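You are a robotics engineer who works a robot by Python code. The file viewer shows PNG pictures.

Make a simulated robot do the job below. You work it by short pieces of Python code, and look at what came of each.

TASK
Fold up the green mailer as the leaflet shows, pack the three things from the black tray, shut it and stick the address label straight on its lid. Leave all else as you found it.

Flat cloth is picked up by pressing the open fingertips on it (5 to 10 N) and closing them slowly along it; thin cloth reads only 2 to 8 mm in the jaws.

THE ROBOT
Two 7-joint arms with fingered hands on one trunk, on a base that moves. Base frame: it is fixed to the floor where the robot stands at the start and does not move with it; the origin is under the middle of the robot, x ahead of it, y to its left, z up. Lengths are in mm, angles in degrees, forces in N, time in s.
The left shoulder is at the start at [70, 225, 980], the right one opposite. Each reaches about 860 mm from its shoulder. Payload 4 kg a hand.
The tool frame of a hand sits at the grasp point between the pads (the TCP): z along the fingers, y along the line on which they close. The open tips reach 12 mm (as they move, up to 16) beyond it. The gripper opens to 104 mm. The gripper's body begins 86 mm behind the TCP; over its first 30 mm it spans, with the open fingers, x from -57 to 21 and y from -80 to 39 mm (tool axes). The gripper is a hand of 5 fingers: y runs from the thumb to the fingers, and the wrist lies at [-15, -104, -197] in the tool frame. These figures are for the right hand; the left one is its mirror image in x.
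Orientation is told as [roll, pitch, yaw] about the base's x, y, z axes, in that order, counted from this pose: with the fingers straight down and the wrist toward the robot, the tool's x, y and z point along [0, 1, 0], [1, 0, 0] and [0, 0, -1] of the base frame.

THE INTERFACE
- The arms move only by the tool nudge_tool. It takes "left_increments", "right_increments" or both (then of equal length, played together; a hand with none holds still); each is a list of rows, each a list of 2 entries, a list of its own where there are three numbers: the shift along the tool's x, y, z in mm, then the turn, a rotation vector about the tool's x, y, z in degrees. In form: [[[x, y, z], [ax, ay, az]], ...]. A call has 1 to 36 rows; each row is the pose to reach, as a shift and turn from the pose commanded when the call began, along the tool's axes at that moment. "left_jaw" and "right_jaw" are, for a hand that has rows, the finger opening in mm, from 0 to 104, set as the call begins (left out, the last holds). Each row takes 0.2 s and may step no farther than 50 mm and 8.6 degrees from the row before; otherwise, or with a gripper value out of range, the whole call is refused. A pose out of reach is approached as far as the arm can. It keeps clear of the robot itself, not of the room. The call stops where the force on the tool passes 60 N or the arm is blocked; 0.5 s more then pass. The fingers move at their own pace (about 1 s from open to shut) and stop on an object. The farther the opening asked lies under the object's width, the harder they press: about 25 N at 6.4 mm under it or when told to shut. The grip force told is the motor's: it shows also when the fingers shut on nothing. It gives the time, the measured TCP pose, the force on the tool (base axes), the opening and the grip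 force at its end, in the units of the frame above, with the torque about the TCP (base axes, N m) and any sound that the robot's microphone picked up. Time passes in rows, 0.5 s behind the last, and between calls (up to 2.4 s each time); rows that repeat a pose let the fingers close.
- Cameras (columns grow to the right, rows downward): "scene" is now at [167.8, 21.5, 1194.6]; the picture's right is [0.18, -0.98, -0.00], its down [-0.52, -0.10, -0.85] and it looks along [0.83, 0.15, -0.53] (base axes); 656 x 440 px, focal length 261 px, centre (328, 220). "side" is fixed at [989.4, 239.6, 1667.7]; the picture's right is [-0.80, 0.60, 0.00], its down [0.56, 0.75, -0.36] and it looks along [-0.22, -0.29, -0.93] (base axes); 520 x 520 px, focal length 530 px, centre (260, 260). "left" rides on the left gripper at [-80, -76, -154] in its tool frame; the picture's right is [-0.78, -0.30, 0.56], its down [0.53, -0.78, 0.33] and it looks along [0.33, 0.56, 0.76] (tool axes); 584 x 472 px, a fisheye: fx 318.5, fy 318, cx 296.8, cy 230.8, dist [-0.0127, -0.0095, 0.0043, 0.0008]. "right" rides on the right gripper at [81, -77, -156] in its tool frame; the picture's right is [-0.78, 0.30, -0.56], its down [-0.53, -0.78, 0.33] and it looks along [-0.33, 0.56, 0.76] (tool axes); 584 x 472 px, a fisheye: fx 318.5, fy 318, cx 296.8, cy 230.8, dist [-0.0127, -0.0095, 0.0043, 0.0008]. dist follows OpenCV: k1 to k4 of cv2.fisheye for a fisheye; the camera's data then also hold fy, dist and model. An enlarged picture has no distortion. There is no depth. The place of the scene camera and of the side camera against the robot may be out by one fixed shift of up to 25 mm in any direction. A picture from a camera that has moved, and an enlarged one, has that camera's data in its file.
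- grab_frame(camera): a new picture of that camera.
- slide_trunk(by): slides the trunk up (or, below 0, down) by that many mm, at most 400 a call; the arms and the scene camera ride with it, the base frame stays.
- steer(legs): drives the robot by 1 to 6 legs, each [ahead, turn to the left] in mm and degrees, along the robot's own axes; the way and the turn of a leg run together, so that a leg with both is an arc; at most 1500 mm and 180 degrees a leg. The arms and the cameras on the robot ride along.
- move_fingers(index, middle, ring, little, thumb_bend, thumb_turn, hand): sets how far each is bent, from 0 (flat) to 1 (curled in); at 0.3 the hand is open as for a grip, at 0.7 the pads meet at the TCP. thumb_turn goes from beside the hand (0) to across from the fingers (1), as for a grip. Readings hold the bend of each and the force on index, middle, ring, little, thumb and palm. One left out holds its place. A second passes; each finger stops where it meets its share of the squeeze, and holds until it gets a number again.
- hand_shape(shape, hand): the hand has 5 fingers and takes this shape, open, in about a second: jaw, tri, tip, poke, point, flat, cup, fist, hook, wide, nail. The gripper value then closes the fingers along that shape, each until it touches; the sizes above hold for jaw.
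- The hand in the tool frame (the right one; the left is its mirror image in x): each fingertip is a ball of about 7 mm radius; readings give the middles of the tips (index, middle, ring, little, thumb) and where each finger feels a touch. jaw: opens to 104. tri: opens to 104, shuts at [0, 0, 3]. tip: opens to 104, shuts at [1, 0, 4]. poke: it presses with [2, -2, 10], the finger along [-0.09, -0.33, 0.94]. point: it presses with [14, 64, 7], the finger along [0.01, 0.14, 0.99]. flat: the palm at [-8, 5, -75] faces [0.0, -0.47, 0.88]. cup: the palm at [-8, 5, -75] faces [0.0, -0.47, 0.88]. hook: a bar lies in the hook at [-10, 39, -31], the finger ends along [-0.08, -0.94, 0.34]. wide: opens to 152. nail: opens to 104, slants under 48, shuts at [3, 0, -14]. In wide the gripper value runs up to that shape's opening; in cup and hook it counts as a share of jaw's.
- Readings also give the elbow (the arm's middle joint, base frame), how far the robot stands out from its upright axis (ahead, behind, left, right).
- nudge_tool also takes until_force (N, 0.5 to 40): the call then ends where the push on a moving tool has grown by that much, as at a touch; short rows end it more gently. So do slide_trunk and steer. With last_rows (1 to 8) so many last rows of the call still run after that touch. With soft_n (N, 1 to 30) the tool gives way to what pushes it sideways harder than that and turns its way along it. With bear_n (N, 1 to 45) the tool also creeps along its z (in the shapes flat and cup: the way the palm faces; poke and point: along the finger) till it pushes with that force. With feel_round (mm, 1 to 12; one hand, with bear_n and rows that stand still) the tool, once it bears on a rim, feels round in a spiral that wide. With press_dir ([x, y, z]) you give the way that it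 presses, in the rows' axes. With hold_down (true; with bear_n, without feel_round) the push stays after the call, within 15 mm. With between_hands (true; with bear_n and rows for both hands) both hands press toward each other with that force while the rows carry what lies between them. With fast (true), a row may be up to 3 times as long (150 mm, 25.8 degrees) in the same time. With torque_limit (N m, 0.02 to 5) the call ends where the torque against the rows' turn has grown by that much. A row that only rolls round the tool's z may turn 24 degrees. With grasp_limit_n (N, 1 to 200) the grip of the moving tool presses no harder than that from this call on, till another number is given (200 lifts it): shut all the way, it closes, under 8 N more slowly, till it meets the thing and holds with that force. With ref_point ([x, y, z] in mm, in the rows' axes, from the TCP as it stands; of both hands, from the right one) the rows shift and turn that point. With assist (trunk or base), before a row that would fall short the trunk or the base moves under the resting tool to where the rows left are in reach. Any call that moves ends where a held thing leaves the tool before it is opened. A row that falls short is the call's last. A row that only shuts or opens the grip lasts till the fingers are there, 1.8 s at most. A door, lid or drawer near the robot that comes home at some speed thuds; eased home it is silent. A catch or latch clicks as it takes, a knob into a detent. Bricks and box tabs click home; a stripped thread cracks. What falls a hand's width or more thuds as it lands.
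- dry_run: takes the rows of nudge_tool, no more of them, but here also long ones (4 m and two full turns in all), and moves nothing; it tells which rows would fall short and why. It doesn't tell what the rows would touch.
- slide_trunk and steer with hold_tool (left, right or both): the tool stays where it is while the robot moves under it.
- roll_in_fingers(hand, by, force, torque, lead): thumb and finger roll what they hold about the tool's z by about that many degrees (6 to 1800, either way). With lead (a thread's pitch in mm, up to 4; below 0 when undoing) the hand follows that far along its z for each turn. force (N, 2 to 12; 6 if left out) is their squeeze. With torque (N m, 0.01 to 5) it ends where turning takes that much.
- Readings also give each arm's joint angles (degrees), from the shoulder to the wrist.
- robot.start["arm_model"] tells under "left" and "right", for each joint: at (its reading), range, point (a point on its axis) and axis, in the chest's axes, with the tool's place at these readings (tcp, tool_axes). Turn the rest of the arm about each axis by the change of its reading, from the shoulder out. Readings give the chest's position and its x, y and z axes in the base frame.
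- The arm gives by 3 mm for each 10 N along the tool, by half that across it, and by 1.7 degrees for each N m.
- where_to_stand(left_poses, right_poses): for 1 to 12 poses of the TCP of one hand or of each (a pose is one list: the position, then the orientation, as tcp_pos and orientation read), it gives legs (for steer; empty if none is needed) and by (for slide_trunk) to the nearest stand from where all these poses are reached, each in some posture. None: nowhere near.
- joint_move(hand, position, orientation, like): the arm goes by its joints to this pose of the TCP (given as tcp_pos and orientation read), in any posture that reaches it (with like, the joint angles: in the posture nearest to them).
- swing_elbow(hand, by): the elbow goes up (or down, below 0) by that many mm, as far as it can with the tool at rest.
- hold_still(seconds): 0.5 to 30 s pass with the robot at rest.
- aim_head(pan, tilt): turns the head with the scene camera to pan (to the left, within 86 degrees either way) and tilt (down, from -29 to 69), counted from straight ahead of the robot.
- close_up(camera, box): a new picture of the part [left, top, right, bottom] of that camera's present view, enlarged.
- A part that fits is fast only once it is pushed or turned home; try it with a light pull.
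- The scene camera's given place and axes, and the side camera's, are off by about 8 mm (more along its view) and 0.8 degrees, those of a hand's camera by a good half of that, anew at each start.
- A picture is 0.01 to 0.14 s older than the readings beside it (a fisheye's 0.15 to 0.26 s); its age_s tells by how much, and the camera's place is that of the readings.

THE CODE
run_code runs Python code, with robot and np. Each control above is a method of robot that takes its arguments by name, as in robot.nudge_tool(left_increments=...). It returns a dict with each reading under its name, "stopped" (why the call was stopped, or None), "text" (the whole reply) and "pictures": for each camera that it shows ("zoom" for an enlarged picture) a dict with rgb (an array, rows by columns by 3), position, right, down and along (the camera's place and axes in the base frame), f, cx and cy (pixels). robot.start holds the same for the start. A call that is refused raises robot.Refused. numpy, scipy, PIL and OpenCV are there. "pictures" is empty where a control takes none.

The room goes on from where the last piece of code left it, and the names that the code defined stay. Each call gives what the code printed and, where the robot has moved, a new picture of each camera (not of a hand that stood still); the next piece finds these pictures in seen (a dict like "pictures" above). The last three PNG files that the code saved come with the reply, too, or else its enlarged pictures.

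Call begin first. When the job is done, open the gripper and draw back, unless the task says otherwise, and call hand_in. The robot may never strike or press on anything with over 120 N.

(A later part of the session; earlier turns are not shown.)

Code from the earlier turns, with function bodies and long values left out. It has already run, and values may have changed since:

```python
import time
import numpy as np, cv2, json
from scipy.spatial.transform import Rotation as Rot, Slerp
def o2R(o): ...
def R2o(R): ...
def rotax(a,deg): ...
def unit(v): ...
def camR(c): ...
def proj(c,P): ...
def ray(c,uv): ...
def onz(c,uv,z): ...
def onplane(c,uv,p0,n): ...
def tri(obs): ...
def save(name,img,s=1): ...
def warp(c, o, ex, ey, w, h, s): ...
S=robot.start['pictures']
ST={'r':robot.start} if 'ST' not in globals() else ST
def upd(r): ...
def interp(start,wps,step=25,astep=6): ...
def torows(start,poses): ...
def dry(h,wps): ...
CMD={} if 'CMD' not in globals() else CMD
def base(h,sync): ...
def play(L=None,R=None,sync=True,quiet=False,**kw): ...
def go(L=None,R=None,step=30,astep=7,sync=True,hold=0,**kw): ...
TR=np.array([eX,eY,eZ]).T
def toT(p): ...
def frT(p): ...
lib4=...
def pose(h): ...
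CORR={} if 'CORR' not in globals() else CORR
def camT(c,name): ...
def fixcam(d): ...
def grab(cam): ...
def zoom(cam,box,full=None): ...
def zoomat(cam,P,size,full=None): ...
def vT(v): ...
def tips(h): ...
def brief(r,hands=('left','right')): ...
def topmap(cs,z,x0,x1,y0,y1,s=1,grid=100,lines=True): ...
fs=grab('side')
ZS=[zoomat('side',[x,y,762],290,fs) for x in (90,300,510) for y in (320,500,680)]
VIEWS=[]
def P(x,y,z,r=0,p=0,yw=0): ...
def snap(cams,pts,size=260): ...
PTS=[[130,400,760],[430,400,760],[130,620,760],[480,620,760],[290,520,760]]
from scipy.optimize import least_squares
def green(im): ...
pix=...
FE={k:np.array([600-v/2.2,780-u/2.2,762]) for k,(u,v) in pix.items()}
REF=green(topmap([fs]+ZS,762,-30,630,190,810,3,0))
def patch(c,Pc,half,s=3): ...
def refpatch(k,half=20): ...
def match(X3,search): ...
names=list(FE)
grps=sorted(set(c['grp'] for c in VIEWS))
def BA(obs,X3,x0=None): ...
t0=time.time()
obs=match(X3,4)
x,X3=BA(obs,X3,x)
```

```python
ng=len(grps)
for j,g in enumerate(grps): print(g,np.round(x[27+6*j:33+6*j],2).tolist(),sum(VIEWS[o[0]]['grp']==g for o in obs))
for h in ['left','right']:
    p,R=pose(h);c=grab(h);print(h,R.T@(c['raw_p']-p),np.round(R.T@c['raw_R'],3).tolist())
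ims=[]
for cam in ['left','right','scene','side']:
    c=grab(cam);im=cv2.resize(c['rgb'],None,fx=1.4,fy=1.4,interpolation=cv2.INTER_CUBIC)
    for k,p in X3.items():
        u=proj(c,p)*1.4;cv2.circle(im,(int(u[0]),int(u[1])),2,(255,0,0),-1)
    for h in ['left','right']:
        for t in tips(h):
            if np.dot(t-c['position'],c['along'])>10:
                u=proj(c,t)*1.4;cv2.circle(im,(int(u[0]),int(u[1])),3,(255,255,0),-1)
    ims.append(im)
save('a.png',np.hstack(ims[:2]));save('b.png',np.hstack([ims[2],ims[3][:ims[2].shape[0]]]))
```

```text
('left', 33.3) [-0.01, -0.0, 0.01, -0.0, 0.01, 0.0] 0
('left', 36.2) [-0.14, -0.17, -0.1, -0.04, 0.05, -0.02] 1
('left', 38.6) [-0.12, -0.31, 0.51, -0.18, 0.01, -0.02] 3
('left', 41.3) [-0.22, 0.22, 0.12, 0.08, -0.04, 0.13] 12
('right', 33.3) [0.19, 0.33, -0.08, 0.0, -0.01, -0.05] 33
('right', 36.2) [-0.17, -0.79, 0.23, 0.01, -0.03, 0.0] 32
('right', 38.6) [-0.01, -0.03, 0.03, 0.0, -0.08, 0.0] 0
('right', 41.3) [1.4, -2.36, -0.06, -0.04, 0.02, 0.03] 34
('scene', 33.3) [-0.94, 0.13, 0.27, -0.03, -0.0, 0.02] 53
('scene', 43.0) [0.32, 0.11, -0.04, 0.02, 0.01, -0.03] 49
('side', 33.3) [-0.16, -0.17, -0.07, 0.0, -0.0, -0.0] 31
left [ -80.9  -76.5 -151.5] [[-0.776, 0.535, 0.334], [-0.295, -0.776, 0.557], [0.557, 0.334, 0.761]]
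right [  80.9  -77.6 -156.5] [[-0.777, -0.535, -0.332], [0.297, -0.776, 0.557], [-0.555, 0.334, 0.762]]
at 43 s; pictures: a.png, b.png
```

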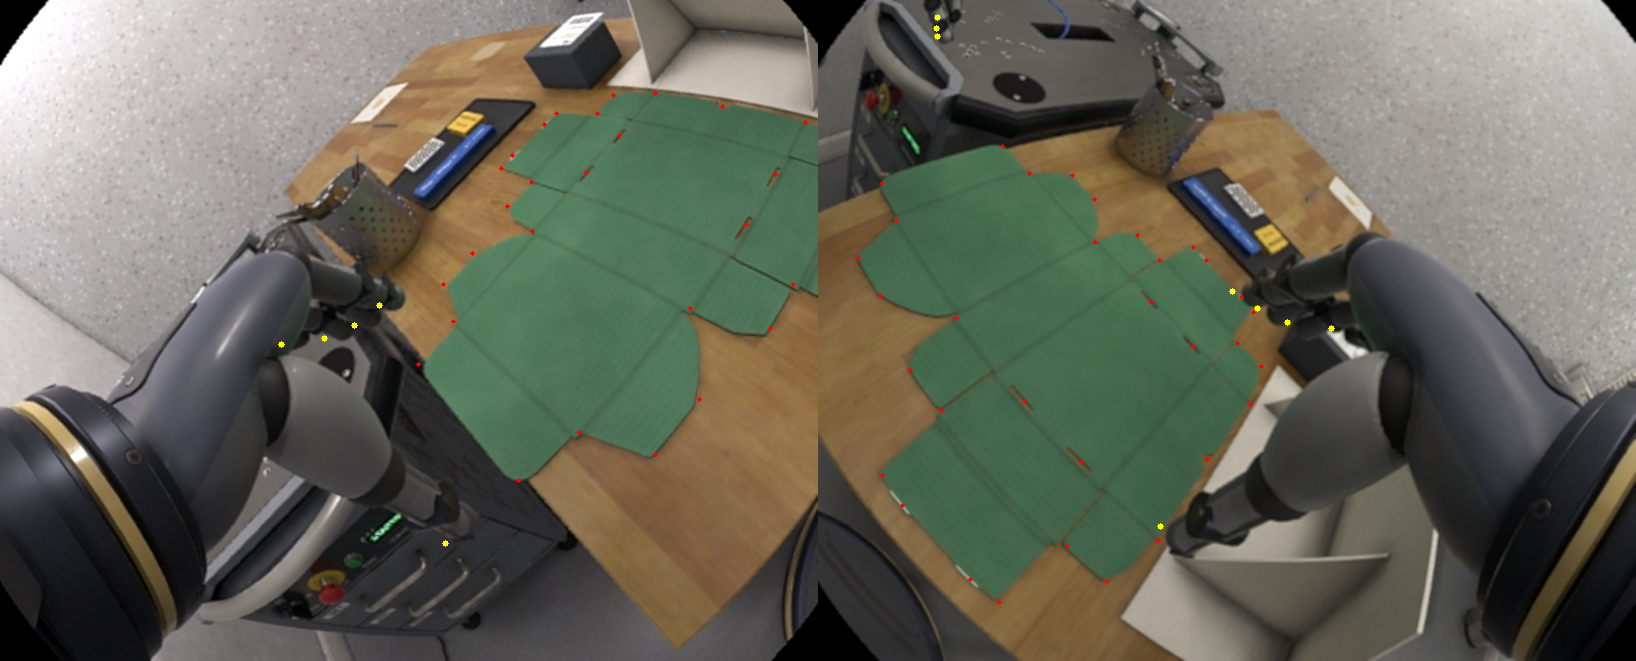

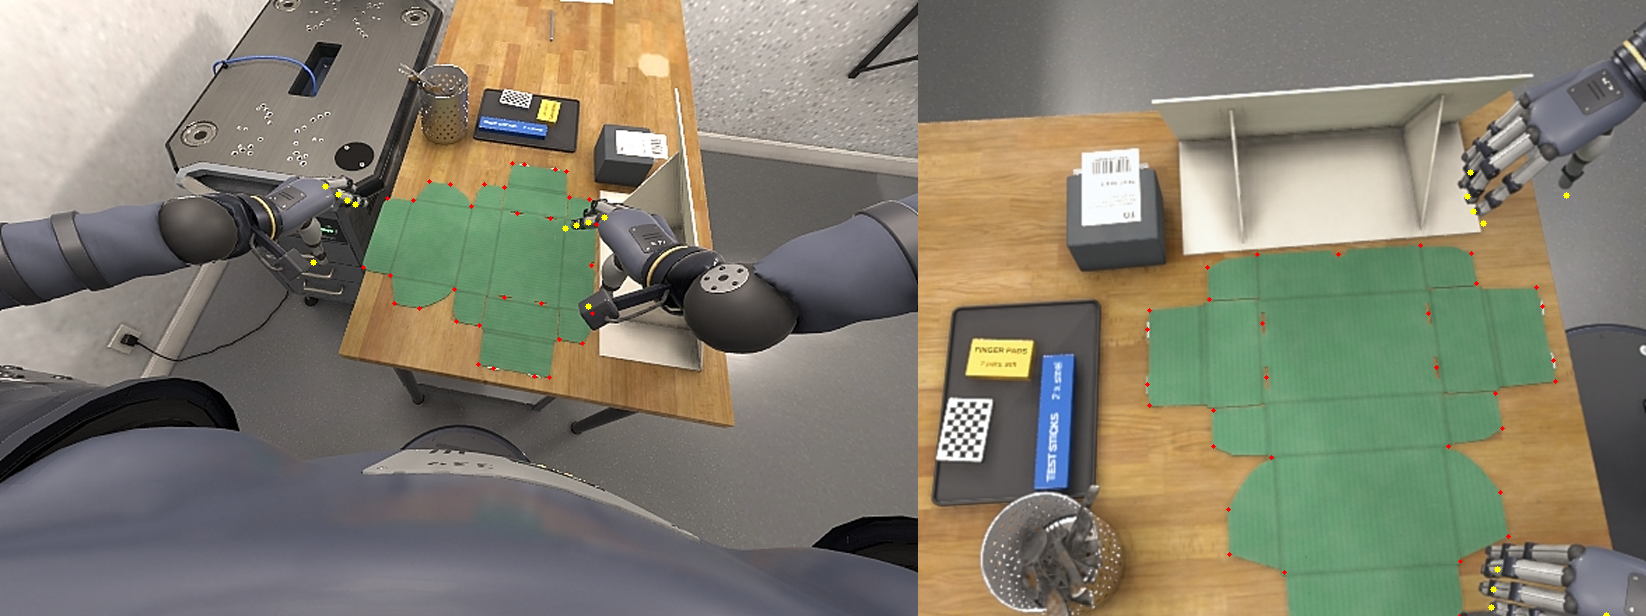

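```python
CORR.clear()
for c in VIEWS: fixcam(c)
G0=cv2.resize(REF,None,fx=1/3,fy=1/3,interpolation=cv2.INTER_AREA)
HG={}
for g in grps:
    cs=[c for c in VIEWS if c['grp']==g]
    im=topmap(cs,762,-30,630,190,810,1,0);m=(cv2.erode((im.sum(2)>0).astype(np.uint8),np.ones((9,9)))).astype(np.uint8)
    gi=green(im);Wm=np.eye(3,dtype=np.float32)[:2]
    try:
        for bs in (31,15,5):
            cc,Wm=cv2.findTransformECC(G0,gi,Wm,cv2.MOTION_AFFINE,(3,100,1e-5),m,bs)
    except Exception as e: print('fail',g);continue
    HG[g]=Wm;print(g,round(cc,3),Wm@np.array([330,340,1])-[330,340])
def match2(search,useH):
    obs=[]
    for i,c in enumerate(VIEWS):
        H,W=c['rgb'].shape[:2]
        for k in names:
            if useH:
                if c['grp'] not in HG: continue
                u,v=HG[c['grp']]@np.array([810-FE[k][1],630-FE[k][0],1]);p=np.array([630-v,810-u,762])
            else: p=X3[k]
            uv=proj(c,p+np.array([[22,22,0],[22,-22,0],[-22,22,0],[-22,-22,0]]))
            if uv.min()<0 or uv[:,0].max()>W or uv[:,1].max()>H: continue
            im=green(patch(c,p,20+search));t=refpatch(k)
            m=cv2.matchTemplate(im,t,cv2.TM_CCOEFF_NORMED);_,mx,_,(a,b)=cv2.minMaxLoc(m)
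            if mx<0.8 or a==0 or b==0 or a>=m.shape[1]-1 or b>=m.shape[0]-1: continue
            da=0.5*(m[b,a-1]-m[b,a+1])/(m[b,a-1]-2*m[b,a]+m[b,a+1]);db=0.5*(m[b-1,a]-m[b+1,a])/(m[b-1,a]-2*m[b,a]+m[b+1,a])
            obs.append((i,k,proj(c,p+np.array([search-(b+db)/3,search-(a+da)/3,0]))))
    return obs
obs=match2(5,True);print(len(obs),[sum(VIEWS[o[0]]['grp']==g for o in obs) for g in grps])
# fingertip zooms
FT={}
ims=[]
for h in ['left','right']:
    f=grab(h);t=tips(h)
    row=[]
    for j,q in enumerate([t[0]*0.5+t[1]*0.5,t[4]]):
        z=zoomat(h,q,70,f);FT[h,j]=z;im=z['rgb'].copy()
        for tt in t:
            u=proj(z,tt);cv2.circle(im,(int(u[0]),int(u[1])),int(7/np.linalg.norm(tt-z['position'])*z['f']),(255,255,0),1)
        row.append(im)
    ims.append(np.hstack(row))
save('a.png',np.vstack(ims))
```

```text
('left', 33.3) 1.0 [-23.   -0.8]
('left', 36.2) 1.0 [-25.9  -1.2]
('left', 38.6) 0.995 [-21.9  -3.8]
('left', 41.3) 0.996 [-26.3   2.7]
('right', 33.3) 0.999 [-12.6   7.9]
('right', 36.2) 0.999 [-12.9   5.4]
('right', 38.6) 0.998 [-12.1   7.3]
('right', 41.3) 0.993 [-13.   10.7]
('scene', 33.3) 0.998 [-1.7 -9. ]
('scene', 43.0) 0.984 [-1.7 -6.4]
('side', 33.3) 1.0 [0.3 0.3]
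399 [34, 28, 26, 32, 37, 33, 34, 35, 55, 51, 34]
at 43 s; pictures: a.png
```

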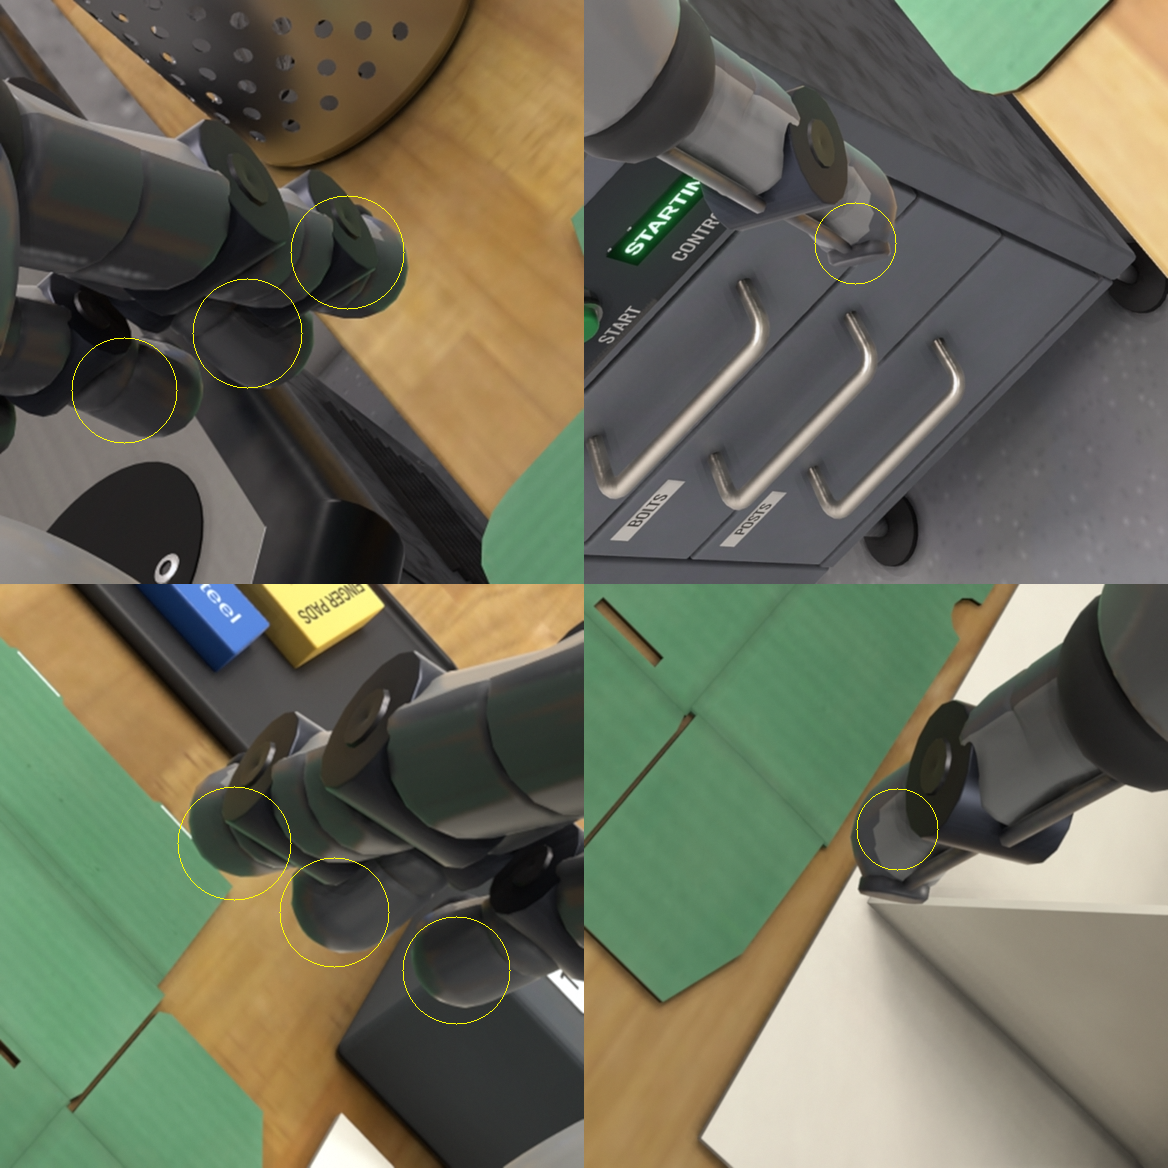

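```python
FOBS=[('left',0,0,(354,262)),('left',0,1,(258,337)),('left',0,2,(146,385)),('right',0,0,(243,822-584)),('right',0,1,(345,899-584)),('right',0,2,(466,954-584))]
TIP0={h:tips(h) for h in ('left','right')}
def BA(obs,X3,x0=None):
    cams=['left','right','scene','side']
    def setc(x):
        for j,n in enumerate(cams): CORR[n]=x[j*6:j*6+6].copy()
        CORR['scene']=np.r_[CORR['scene'],x[24:27]]
        for c in VIEWS+list(FT.values()): fixcam(c)
    ng=len(grps)
    byv={}
    for i,k,uv in obs: byv.setdefault(i,[]).append((names.index(k),uv))
    def f(x):
        setc(x);Xp=x[27+ng*6:].reshape(-1,3);res=[]
        for i,l in byv.items():
            c=dict(VIEWS[i]);g=x[27+grps.index(c['grp'])*6:][:6]
            Rg=Rot.from_rotvec(np.radians(g[3:])).as_matrix()
            c['position']=c['position']+g[:3]
            for kk in ('right','down','along'): c[kk]=Rg@c[kk]
            Pq=Xp[[a for a,b in l]];d=np.linalg.norm(Pq-c['position'],axis=1)[:,None]
            res.append(((proj(c,Pq)-np.array([b for a,b in l]))*d/c['f']/0.3).ravel())
        for h,j,k,uv in FOBS: res.append((proj(FT[h,j],TIP0[h][k])-uv)*200/FT[h,j]['f']/1.5)
        sig=np.r_[[3]*3,[.4]*3,[3]*3,[.4]*3,[7]*3,[.8]*3,[16]*3,[.8]*3,[14]*3,np.tile([.5,.5,.5,.07,.07,.07],ng)]
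        res.append(x[:27+ng*6]/sig);res.append((Xp-np.array([FE[k] for k in names])).ravel()/200)
        return np.concatenate(res)
    x=np.r_[np.zeros(27+ng*6),np.array([X3[k] for k in names]).ravel()] if x0 is None else x0.copy()
    for it in range(4):
        r0=f(x);J=np.array([(f(x+1e-3*e)-r0)/1e-3 for e in np.eye(len(x))]).T
        w=np.ones(len(r0)) if it<2 else 1/np.sqrt(1+(r0/1.5)**2)
        x=x-np.linalg.lstsq(J*w[:,None],r0*w,rcond=None)[0]
    r0=f(x);cov=np.linalg.inv(J.T@J)
    print('rms',np.sqrt(np.mean(r0**2)),np.median(abs(r0)),len(obs),'sd pt',np.sqrt(np.diag(cov))[-3:])
    return x,dict(zip(names,x[27+ng*6:].reshape(-1,3)))
x,X3=BA(obs,FE)
for k in CORR: print(k,np.round(CORR[k],2).tolist())
for j,g in enumerate(grps): print(g,np.round(x[27+6*j:33+6*j],2).tolist())
for k in X3: print(k,X3[k],X3[k]-FE[k])
```

```text
rms 0.48437245501935133 0.21938653544746944 399 sd pt [0.9 0.9 1.1]
left [-0.43, -0.76, -15.41, -0.23, 0.23, 0.06]
right [-2.12, 2.16, 2.76, 0.03, 0.27, 0.43]
scene [2.33, -0.63, -5.2, -0.46, -0.05, -0.33, -6.25, 14.41, -3.46]
side [3.32, 8.82, -2.99, -0.44, -0.13, -0.13]
('left', 33.3) [0.06, 0.46, 1.76, 0.13, -0.03, -0.15]
('left', 36.2) [-0.28, 0.08, 0.01, -0.0, -0.01, 0.01]
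('left', 38.6) [-0.26, -0.06, -0.01, -0.01, 0.06, -0.02]
('left', 41.3) [0.28, -0.91, -0.36, -0.05, 0.04, 0.11]
('right', 33.3) [-0.29, 0.15, 0.06, -0.01, 0.04, -0.07]
('right', 36.2) [0.17, 0.29, 0.11, 0.04, -0.01, 0.04]
('right', 38.6) [-0.14, -0.15, 0.0, -0.01, -0.04, 0.06]
('right', 41.3) [0.77, -0.23, -0.27, 0.02, 0.0, -0.06]
('scene', 33.3) [-0.15, -0.01, -0.02, -0.01, 0.01, -0.01]
('scene', 43.0) [0.14, 0.02, 0.01, 0.01, -0.0, 0.01]
('side', 33.3) [-0.0, 0.01, -0.0, 0.0, -0.0, 0.0]
nf_R [ 24.4 347.6 752.7] [-1.9 13.1 -9.3]
nf_L [ 23.7 484.3 752.7] [-2.6 13.4 -9.3]
ff_R [554.4 351.2 751.7] [  1.3  13.9 -10.3]
ff_L [553.9 487.6 751.8] [  1.1  14.4 -10.2]
earNR1 [105.  289.6 752.7] [-1.3 13.3 -9.3]
earNR2 [105.8 336.1 752.2] [-1.4 13.  -9.8]
earNL1 [103.9 543.5 752.7] [-2.5 13.9 -9.3]
earNL2 [104.9 496.  752.4] [-2.3 13.7 -9.6]
earFR1 [474.5 291.3 752. ] [  0.9  13.6 -10. ]
earFR2 [472.3 339.1 752.1] [ 0.5 13.6 -9.9]
earFL1 [472.9 545.9 752.2] [ 0.2 14.5 -9.8]
earFL2 [471.7 498.1 751.8] [  0.4  14.5 -10.2]
slN1 [176.9 456.2 752.4] [-1.7 13.4 -9.6]
slN2 [177.3 377.7 752.3] [-1.3 13.1 -9.7]
slF1 [400.7 457.2 751.9] [ -0.2  14.  -10.1]
slF2 [401.3 379.  752.1] [-0.  13.6 -9.9]
notch [289.8 279.7 752.6] [-0.6 13.3 -9.4]
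dN1 [118.8 678.  752.9] [-3.  14.8 -9.1]
dN2 [118.9 624.5 752.8] [-2.9 14.5 -9.2]
dF1 [456.  680.1 752.4] [-0.4 15.6 -9.6]
dF2 [456.2 626.9 752. ] [ -0.1  15.1 -10. ]
lidN [181.  704.2 752.4] [-3.1 15.1 -9.6]
lidF [392.  705.6 752.5] [-1.2 15.6 -9.5]
lbN [175.9 563.2 752.3] [-2.3 14.1 -9.7]
lbF [399.2 565.1 751.9] [ -0.8  14.6 -10.1]
tuckN [190.5 766.9 752.6] [-2.7 16.5 -9.4]
tuckF [383.3 767.4 753.3] [-1.2 16.9 -8.7]
tabN1 [ 21.2 455.4 753.3] [-2.4 13.5 -8.7]
tabN2 [ 21.7 376.9 753.1] [-1.9 13.3 -8.9]
tabF1 [556.  458.5 752. ] [  1.   14.4 -10. ]
tabF2 [556.5 380.4 751.9] [  1.1  14.  -10.1]
fwN [174.1 272.7 751.6] [ -1.4  12.7 -10.4]
fwF [404.5 273.7 752.1] [-0.1 13.3 -9.9]
at 43 s; pictures: none, as the robot has not moved
```

```python
lib5 = r'''
AM=robot.start['arm_model']
def chest():
    r=ST['r'];return toT(r['chest position']),TR.T@np.array(r['chest axes']).T
def rod(a,t):
    K=np.array([[0,-a[2],a[1]],[a[2],0,-a[0]],[-a[1],a[0],0]]);return np.eye(3)+np.sin(t)*K+(1-np.cos(t))*K@K
_AM={h:(np.array(AM[h]['at']),np.array(AM[h]['point']),np.array([unit(a) for a in AM[h]['axis']]),np.array(AM[h]['tcp']),np.array(AM[h]['tool_axes']).T,np.array(AM[h]['range'])) for h in ('left','right')}
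def fk(h,q,ch=None):
    at,pt,ax,tcp,ta,rg=_AM[h];t,Rm=ch if ch is not None else chest()
    pts=[];axs=[]
    for i in range(7):
        pts.append(Rm@pt[i]+t);axs.append(Rm@ax[i])
        Ri=rod(ax[i],np.radians(q[i]-at[i]));t=t+Rm@(pt[i]-Ri@pt[i]);Rm=Rm@Ri
    return Rm@tcp+t,Rm@ta,np.array(pts),np.array(axs)
def ik(h,p,R,q0,ch=None,n=60,cen=0.0):
    rg=_AM[h][5];q=np.array(q0,float);mid=rg.mean(1);half=(rg[:,1]-rg[:,0])/2
    if ch is None: ch=chest()
    for it in range(n):
        pp,RR,pts,axs=fk(h,q,ch)
        e=np.r_[(p-pp)/300,Rot.from_matrix(R@RR.T).as_rotvec()]
        J=np.vstack([np.cross(axs,pp-pts).T/300,axs.T])
        Ji=J.T@np.linalg.inv(J@J.T+1e-4*np.eye(6))
        dq=Ji@e
        if cen and it<n-8:
            u=(q-mid)/half;dq+=(np.eye(7)-Ji@J)@(-cen*u**5)
        m=np.abs(dq).max()
        if m>0.3: dq*=0.3/m
        q=np.clip(q+np.degrees(dq),rg[:,0],rg[:,1])
        if m<2e-4 and np.linalg.norm(e)<1e-3: break
    pp,RR,pts,axs=fk(h,q,ch)
    err=np.linalg.norm(p-pp)+np.degrees(np.linalg.norm(Rot.from_matrix(R@RR.T).as_rotvec()))*3
    return q,err,min((q-rg[:,0]).min(),(rg[:,1]-q).min()),pts
QN={'left':[30,50,-30,100,40,-50,30],'right':[30,50,-30,100,40,-50,30]}
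def best(h,p,R,ch=None):
    out=[]
    for q0 in ([30,50,-30,100,40,-50,30],[50,30,-20,80,100,-50,-40],[20,80,-40,90,-20,-40,60],[20,60,-40,90,60,40,0]):
        q,e,m,pts=ik(h,np.array(p,float),R,q0,ch,n=50,cen=0.5);out.append((e>2,-m,q,e,pts))
    out.sort(key=lambda a:(a[0],a[1] if not a[0] else a[3]));return out[0][2],out[0][3],-out[0][1],out[0][4]
def jmove(h,pr,like=None):
    p,R=pr
    if like is None: like=best(h,p,R)[0]
    r=robot.joint_move(hand=h,position=[float(v) for v in frT(p)],orientation=[float(v) for v in R2o(TR@R)],like=[float(v) for v in like])
    brief(r,[h]);CMD[h]=pose(h);return r
'''
open('lib5.py','w').write(lib5);exec(lib5)
for h in ('left','right'):
    q=ST['r'][h+'_joint angles'];a=fk(h,q);print(h,a[0],pose(h)[0],R2o(a[1]),R2o(pose(h)[1]));print(a[2])
print(chest())
for h,pp in [('right',P(200,330,1000,0,0,0)),('right',P(250,380,900,0,0,20)),('right',P(250,380,770,0,0,20)),('right',P(500,380,770,0,-20,20)),('left',P(250,600,900,0,0,-20)),('left',P(250,450,770,0,0,-30))]:
    q,e,m,pts=best(h,*pp);print(h,pp[0],q,round(e,1),round(m),pts[3],pts[5])
```

```text
left [147.1 742.7 950.7] [147.4 744.  950.8] [  0.4 -15.  -20.1] [  0.5 -15.  -20.3]
[[-222.5  615.3 1281.5]
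 [-223.3  685.3 1281.4]
 [-221.8  783.1 1266.4]
 [-201.7 1009.5 1220.9]
 [-126.9  954.6 1180.6]
 [   9.   807.7 1114.3]
 [  49.9  793.1 1080.4]]
right [ 122.3  358.7 1008.5] [ 122.1  360.1 1007.4] [  0.3 -14.2  20.8] [  0.2 -14.1  20.7]
[[-219.4  305.3 1281.5]
 [-218.7  235.3 1281.5]
 [-142.6  181.4 1314.6]
 [  47.5   65.3 1379.3]
 [  41.3  138.3 1309.4]
 [ -11.9  290.8 1174.1]
 [  28.1  306.2 1139.6]]
(array([-290.9,  459.5, 1281.4]), array([[ 1., -0.,  0.],
       [ 0.,  1.,  0.],
       [-0., -0.,  1.]]))
right [ 200.  330. 1000.] [ 66.1  45.3 -79.9 124.3  36.1 -85.2  77.9] 0.0 20 [   9.8   16.6 1185.2] [  95.5  315.  1197.2]
right [250. 380. 900.] [ 40.5  31.9 -59.3 103.2  27.2 -68.6  40.5] 0.0 41 [ -21.4   77.5 1068.3] [ 157.   330.1 1097.2]
right [250. 380. 770.] [ 28.6  24.6 -56.6  85.   16.8 -51.6  35.1] 0.0 48 [ -60.8  114.4 1017.4] [157.  330.1 967.2]
right [500. 380. 770.] [  63.8   -3.6 -135.8   12.2   67.1    6.4   58.2] 63.2 10 [  69.2  273.  1123.5] [327.2 327.2 959.2]
left [250. 600. 900.] [ 38.1  38.6 -55.3 104.5  32.3 -64.5  34.4] 0.0 40 [ -50.7  880.  1077.5] [ 157.   649.8 1097.3]
left [250. 450. 770.] [ 34.9  13.8 -63.9  76.   19.9 -49.5  29.2] 0.0 37 [ -30.9  748.6 1020.1] [167.1 515.2 967.3]
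at 43 s; pictures: none, as the robot has not moved
```

```python
r=upd(robot.slide_trunk(by=170))
r=jmove('right',P(230,330,1130,0,0,10))
r=go(L=P(230,650,1130,0,0,-10))
r=upd(robot.aim_head(pan=5,tilt=55))
fc=grab('scene');fs2=grab('side');fl=grab('left')
zc=zoomat('scene',[520,850,760],520,fc);save('a.png',zc['rgb'],2)
zs=zoomat('side',[520,760,760],480,fs2);save('b.png',zs['rgb'],2)
```

```text
t=51.3 stop=None
 r p=[ 230.5  330.5 1131. ] o=[-0.1 -0.1 10.3] F=[-0.4 -1.4 -0.3] T=[0.02, 0.02, 0.01] w=103.7 g=0.1 ff=[0.1, 0.0, 0.0, 0.1, 0.0, 0.1] q=[49, 43, -63, 116, 32, -77, 55] el=[-16, 26, 1289]
t=53.5 stop=None
 l p=[ 231.2  649.6 1129.5] o=[-0.3  0.1 -9.9] F=[-0.1  0.8 -0.4] T=[0.01, 0.03, 0.03] w=103.7 g=0.1 ff=[0.1, 0.0, 0.0, 0.0, 0.0, 0.0] q=[39, 46, -49, 116, 35, -76, 44] el=[-68, 918, 1272]
at 55 s; pictures: scene, right, left, side, a.png, b.png
```

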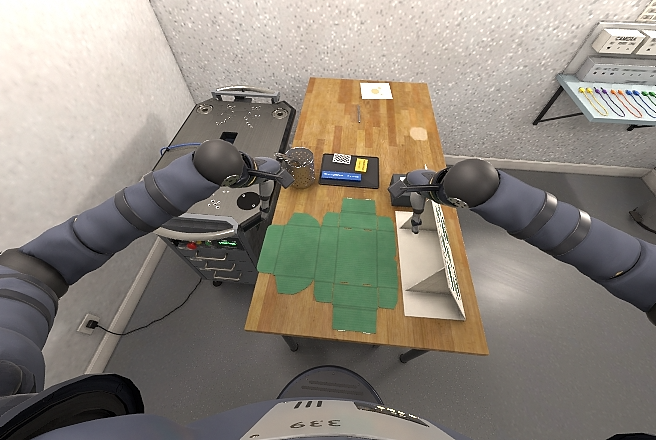

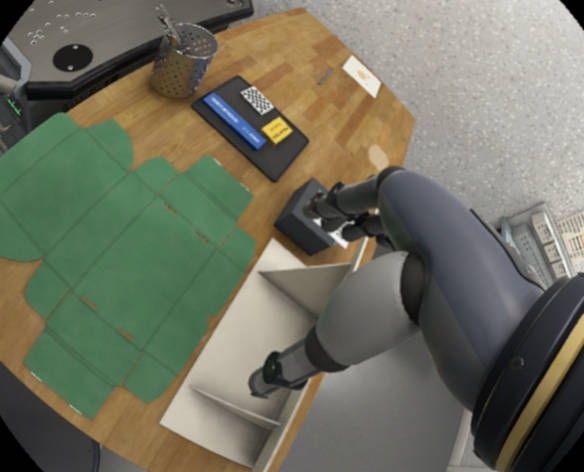

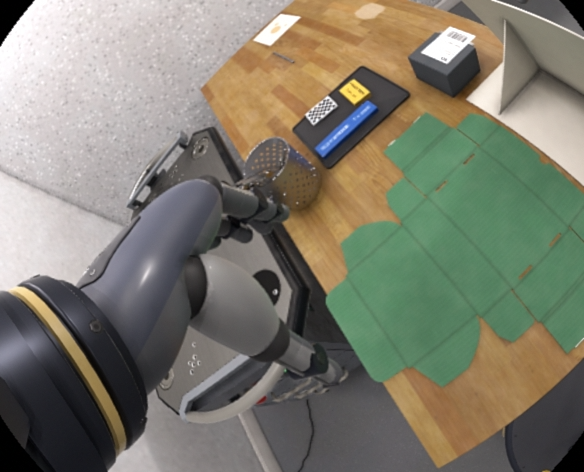

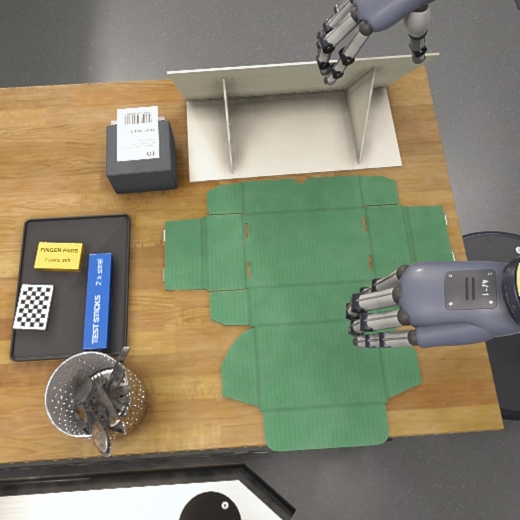

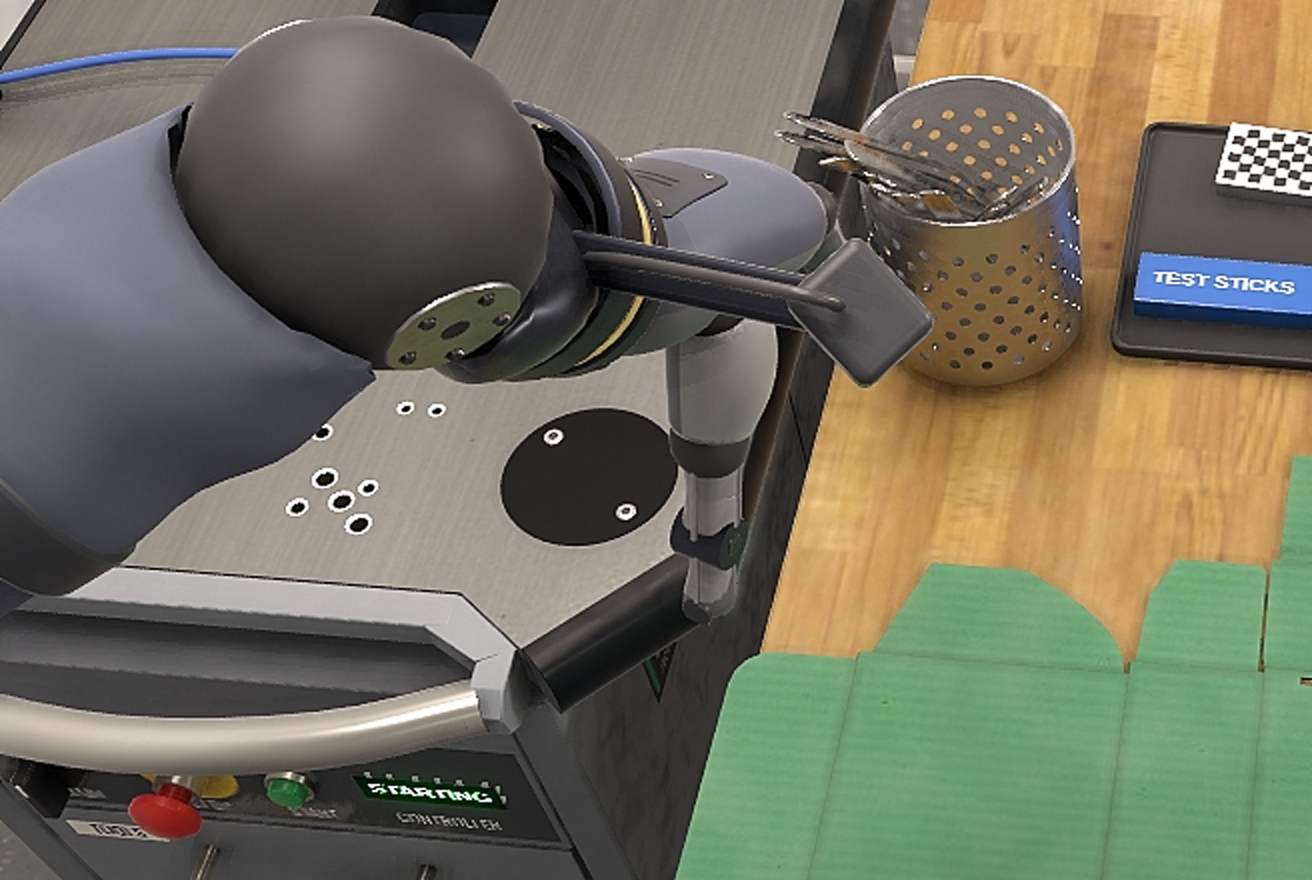

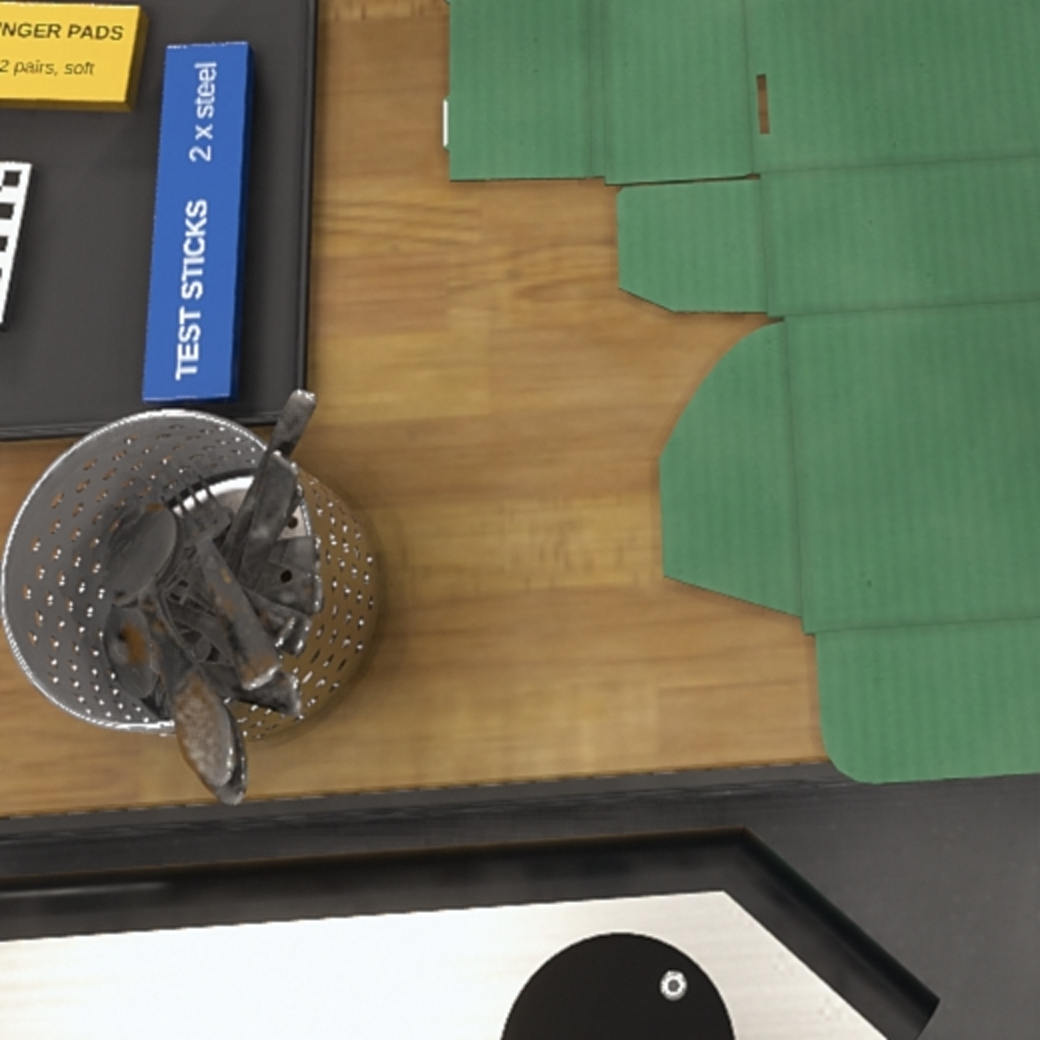

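```python
print('screw',tri([(zc,(313,256)),(zs,(336.5,492.5))]))
print('corner',tri([(zc,(281,356)),(zs,(470,499))]))
print('edge',onz(zs,(373,414),840),onz(zs,(10,440),840))
print('handle',tri([(zc,(258,325)),(fl,(291,343))]))
print('table corners',onz(fs2,(503,428),751),onz(fs2,(425,66),751),onz(fs2,(0,462),751))
print('leaflet top',tri([(fs2,(439,54)),(camT(S['scene'],'scene'),(450,240))]),onz(fs2,(167,72),1012))
print('leaflet base',[onz(fs2,u,754) for u in [(401,165),(190,181)]])
print('cup',onz(zs,(190,300),751),onz(zs,(150,197),900))
SH={}
for sh in ['point','poke','flat','hook','tip','nail']:
    r=upd(robot.hand_shape(shape=sh,hand='right'));SH[sh]=(r['right_bend'],r['right_fingertips']);print(sh,SH[sh],r['right_gripper_width'])
```

```text
screw (array([455.8, 846.4, 777.2]), array([0.4, 0.4]))
corner (array([345.7, 859.5, 744.9]), array([0.1, 0.1]))
edge [421.7 787.9 840. ] [702.6 790.8 840. ]
handle (array([328.8, 850.4, 822.6]), array([7.5, 7.5]))
table corners [ -4.2 757.6 751. ] [  0.4  13.9 751. ] [818.5 763.7 751. ]
leaflet top (array([  91.4,  217.4, 1018.5]), array([0.7, 0.7])) [ 509.3  222.8 1012. ]
leaflet base [array([ 89.7, 255.1, 754. ]), array([506.7, 267.3, 754. ])]
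cup [583.8 683.3 751. ] [586.2 620.3 900. ]
point ([0.27, 0.97, 0.96, 0.96, 0.97, 0.54], [[13.7, 65.5, -0.8], [-9.7, -7.8, -52.6], [-25.6, -11.1, -57.6], [-36.8, -10.0, -61.8], [16.2, 37.0, -25.5]]) 0.0
poke ([0.71, 0.91, 0.93, 0.93, 1.0, 0.88], [[1.3, 1.2, 3.2], [-10.1, -4.1, -43.8], [-24.4, -6.8, -52.3], [-36.7, -8.1, -57.1], [14.6, 2.5, -37.2]]) 0.0
flat ([0.02, 0.02, 0.09, 0.14, 0.34, 0.26], [[10.3, 95.3, -22.9], [-11.3, 102.4, -15.5], [-31.4, 88.4, -14.7], [-55.8, 66.7, -27.7], [43.3, 53.2, -46.0]]) 96.2
hook ([0.56, 0.48, 0.54, 0.63, 0.34, 0.13], [[8.0, 35.7, -14.0], [-10.1, 41.4, -6.9], [-28.4, 34.0, -14.4], [-47.9, 24.4, -29.3], [50.3, 50.1, -42.6]]) 40.1
tip ([0.33, 0.9, 0.93, 0.93, 0.33, 0.95], [[0.2, 56.7, 2.9], [-10.0, -2.1, -42.3], [-25.0, -6.3, -51.2], [-38.5, -8.2, -58.3], [6.3, -55.2, 3.4]]) 92.8
nail ([0.32, 0.93, 0.95, 0.96, 0.15, 0.97], [[0.3, 57.7, 2.3], [-8.8, -4.0, -46.4], [-24.9, -6.3, -55.6], [-35.9, -8.2, -62.0], [1.0, -60.3, 1.1]]) 92.2
at 61 s; pictures: scene, right, side
```

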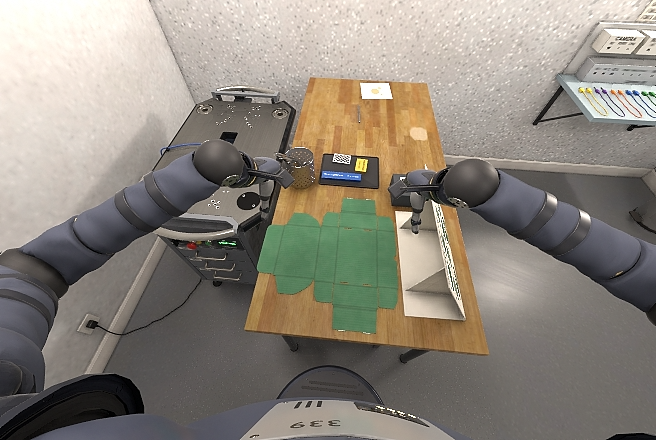

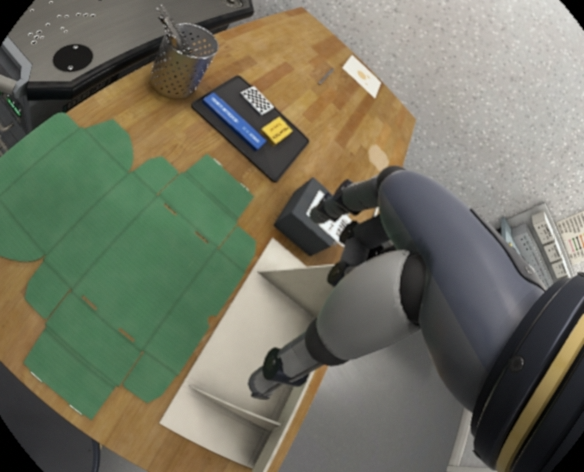

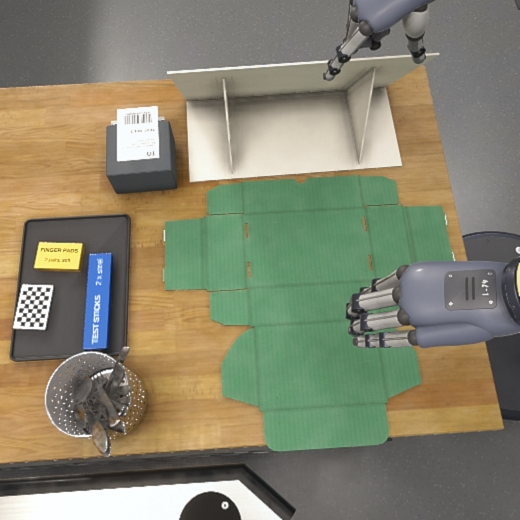

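```python
def Rxz(x,z):
    z=unit(z);x=unit(np.array(x,float)-z*np.dot(x,z));return np.array([x,np.cross(z,x),z]).T
r=go(L=P(230,780,1130,0,0,-10),quiet=True)
Rs=Rxz([-0.5,0,0.85],[0.2,1,0])
pp=(np.array([200,520,1200.]),Rs)
print(best('right',*pp)[:3])
r=go(R=pp)
def prof(h='right',cam='scene',s=3.2):
    p,R=pose(h);z=zoomat(cam,p+R@[0,0,-60],260)
    im=warp(z,p+R@[5,110,-190],R@[0,-1,0],R@[0,0,1],230,220,s).copy()
    for t in ST['r'][h+'_fingertips']: cv2.circle(im,(int((110-t[1])*s),int((t[2]+190)*s)),int(7*s),(255,255,0),1)
    for a in range(-100,111,50): cv2.line(im,(int((110-a)*s),0),(int((110-a)*s),2000),(255,0,0),1)
    for a in range(-150,30,50): cv2.line(im,(0,int((a+190)*s)),(2000,int((a+190)*s)),(255,0,0),1)
    return im
r=upd(robot.aim_head(pan=5,tilt=50))
ims=[prof()]
r=play(R=[pose('right')]*6,right_jaw=40);print(r['right_fingertips'],r['right_bend']);ims.append(prof())
r=upd(robot.hand_shape(shape='point',hand='right'));ims.append(prof())
r=upd(robot.hand_shape(shape='poke',hand='right'));ims.append(prof())
save('a.png',np.vstack([np.hstack(ims[:2]),np.hstack(ims[2:])]))
```

```text
(array([ 17.6,  26.8, -54.4,  99.4,  49.8,  20.6,  44.2]), np.float64(1.5917529041473765e-07), np.float64(44.56477101773022))
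t=68.8 stop=None
 r p=[ 199.9  519.3 1201.1] o=[ 90.1 -29.9 -11.6] F=[-0.7  0.   0.4] T=[0.0, 0.01, -0.02] w=92.2 g=0.1 ff=[0.0, 0.1, 0.1, 0.0, 0.1, 0.1] q=[9, 20, -41, 100, 12, 15, 75] el=[-152, 134, 1132]
t=72.5 stop=None
 r p=[ 200.   519.  1200.8] o=[ 90.  -29.9 -11.5] F=[-0.1 -0.9  0.4] T=[0.01, -0.01, 0.02] w=41.0 g=0.1 ff=[0.0, 0.0, 0.0, 0.0, 0.0, 0.0] q=[9, 20, -42, 100, 12, 14, 75] el=[-152, 136, 1138]
  > left_mean force: [-0.11, -0.07, 0.14]
  > right_mean force: [-0.05, -0.05, 0.0]
[[1.9, 26.7, -14.9], [-7.9, -3.8, -46.6], [-25.7, -6.5, -55.5], [-35.9, -8.2, -62.0], [2.7, -28.3, -14.5]] [0.64, 0.93, 0.95, 0.96, 0.43, 1.0]
at 76 s; pictures: scene, right, left, side, a.png
```

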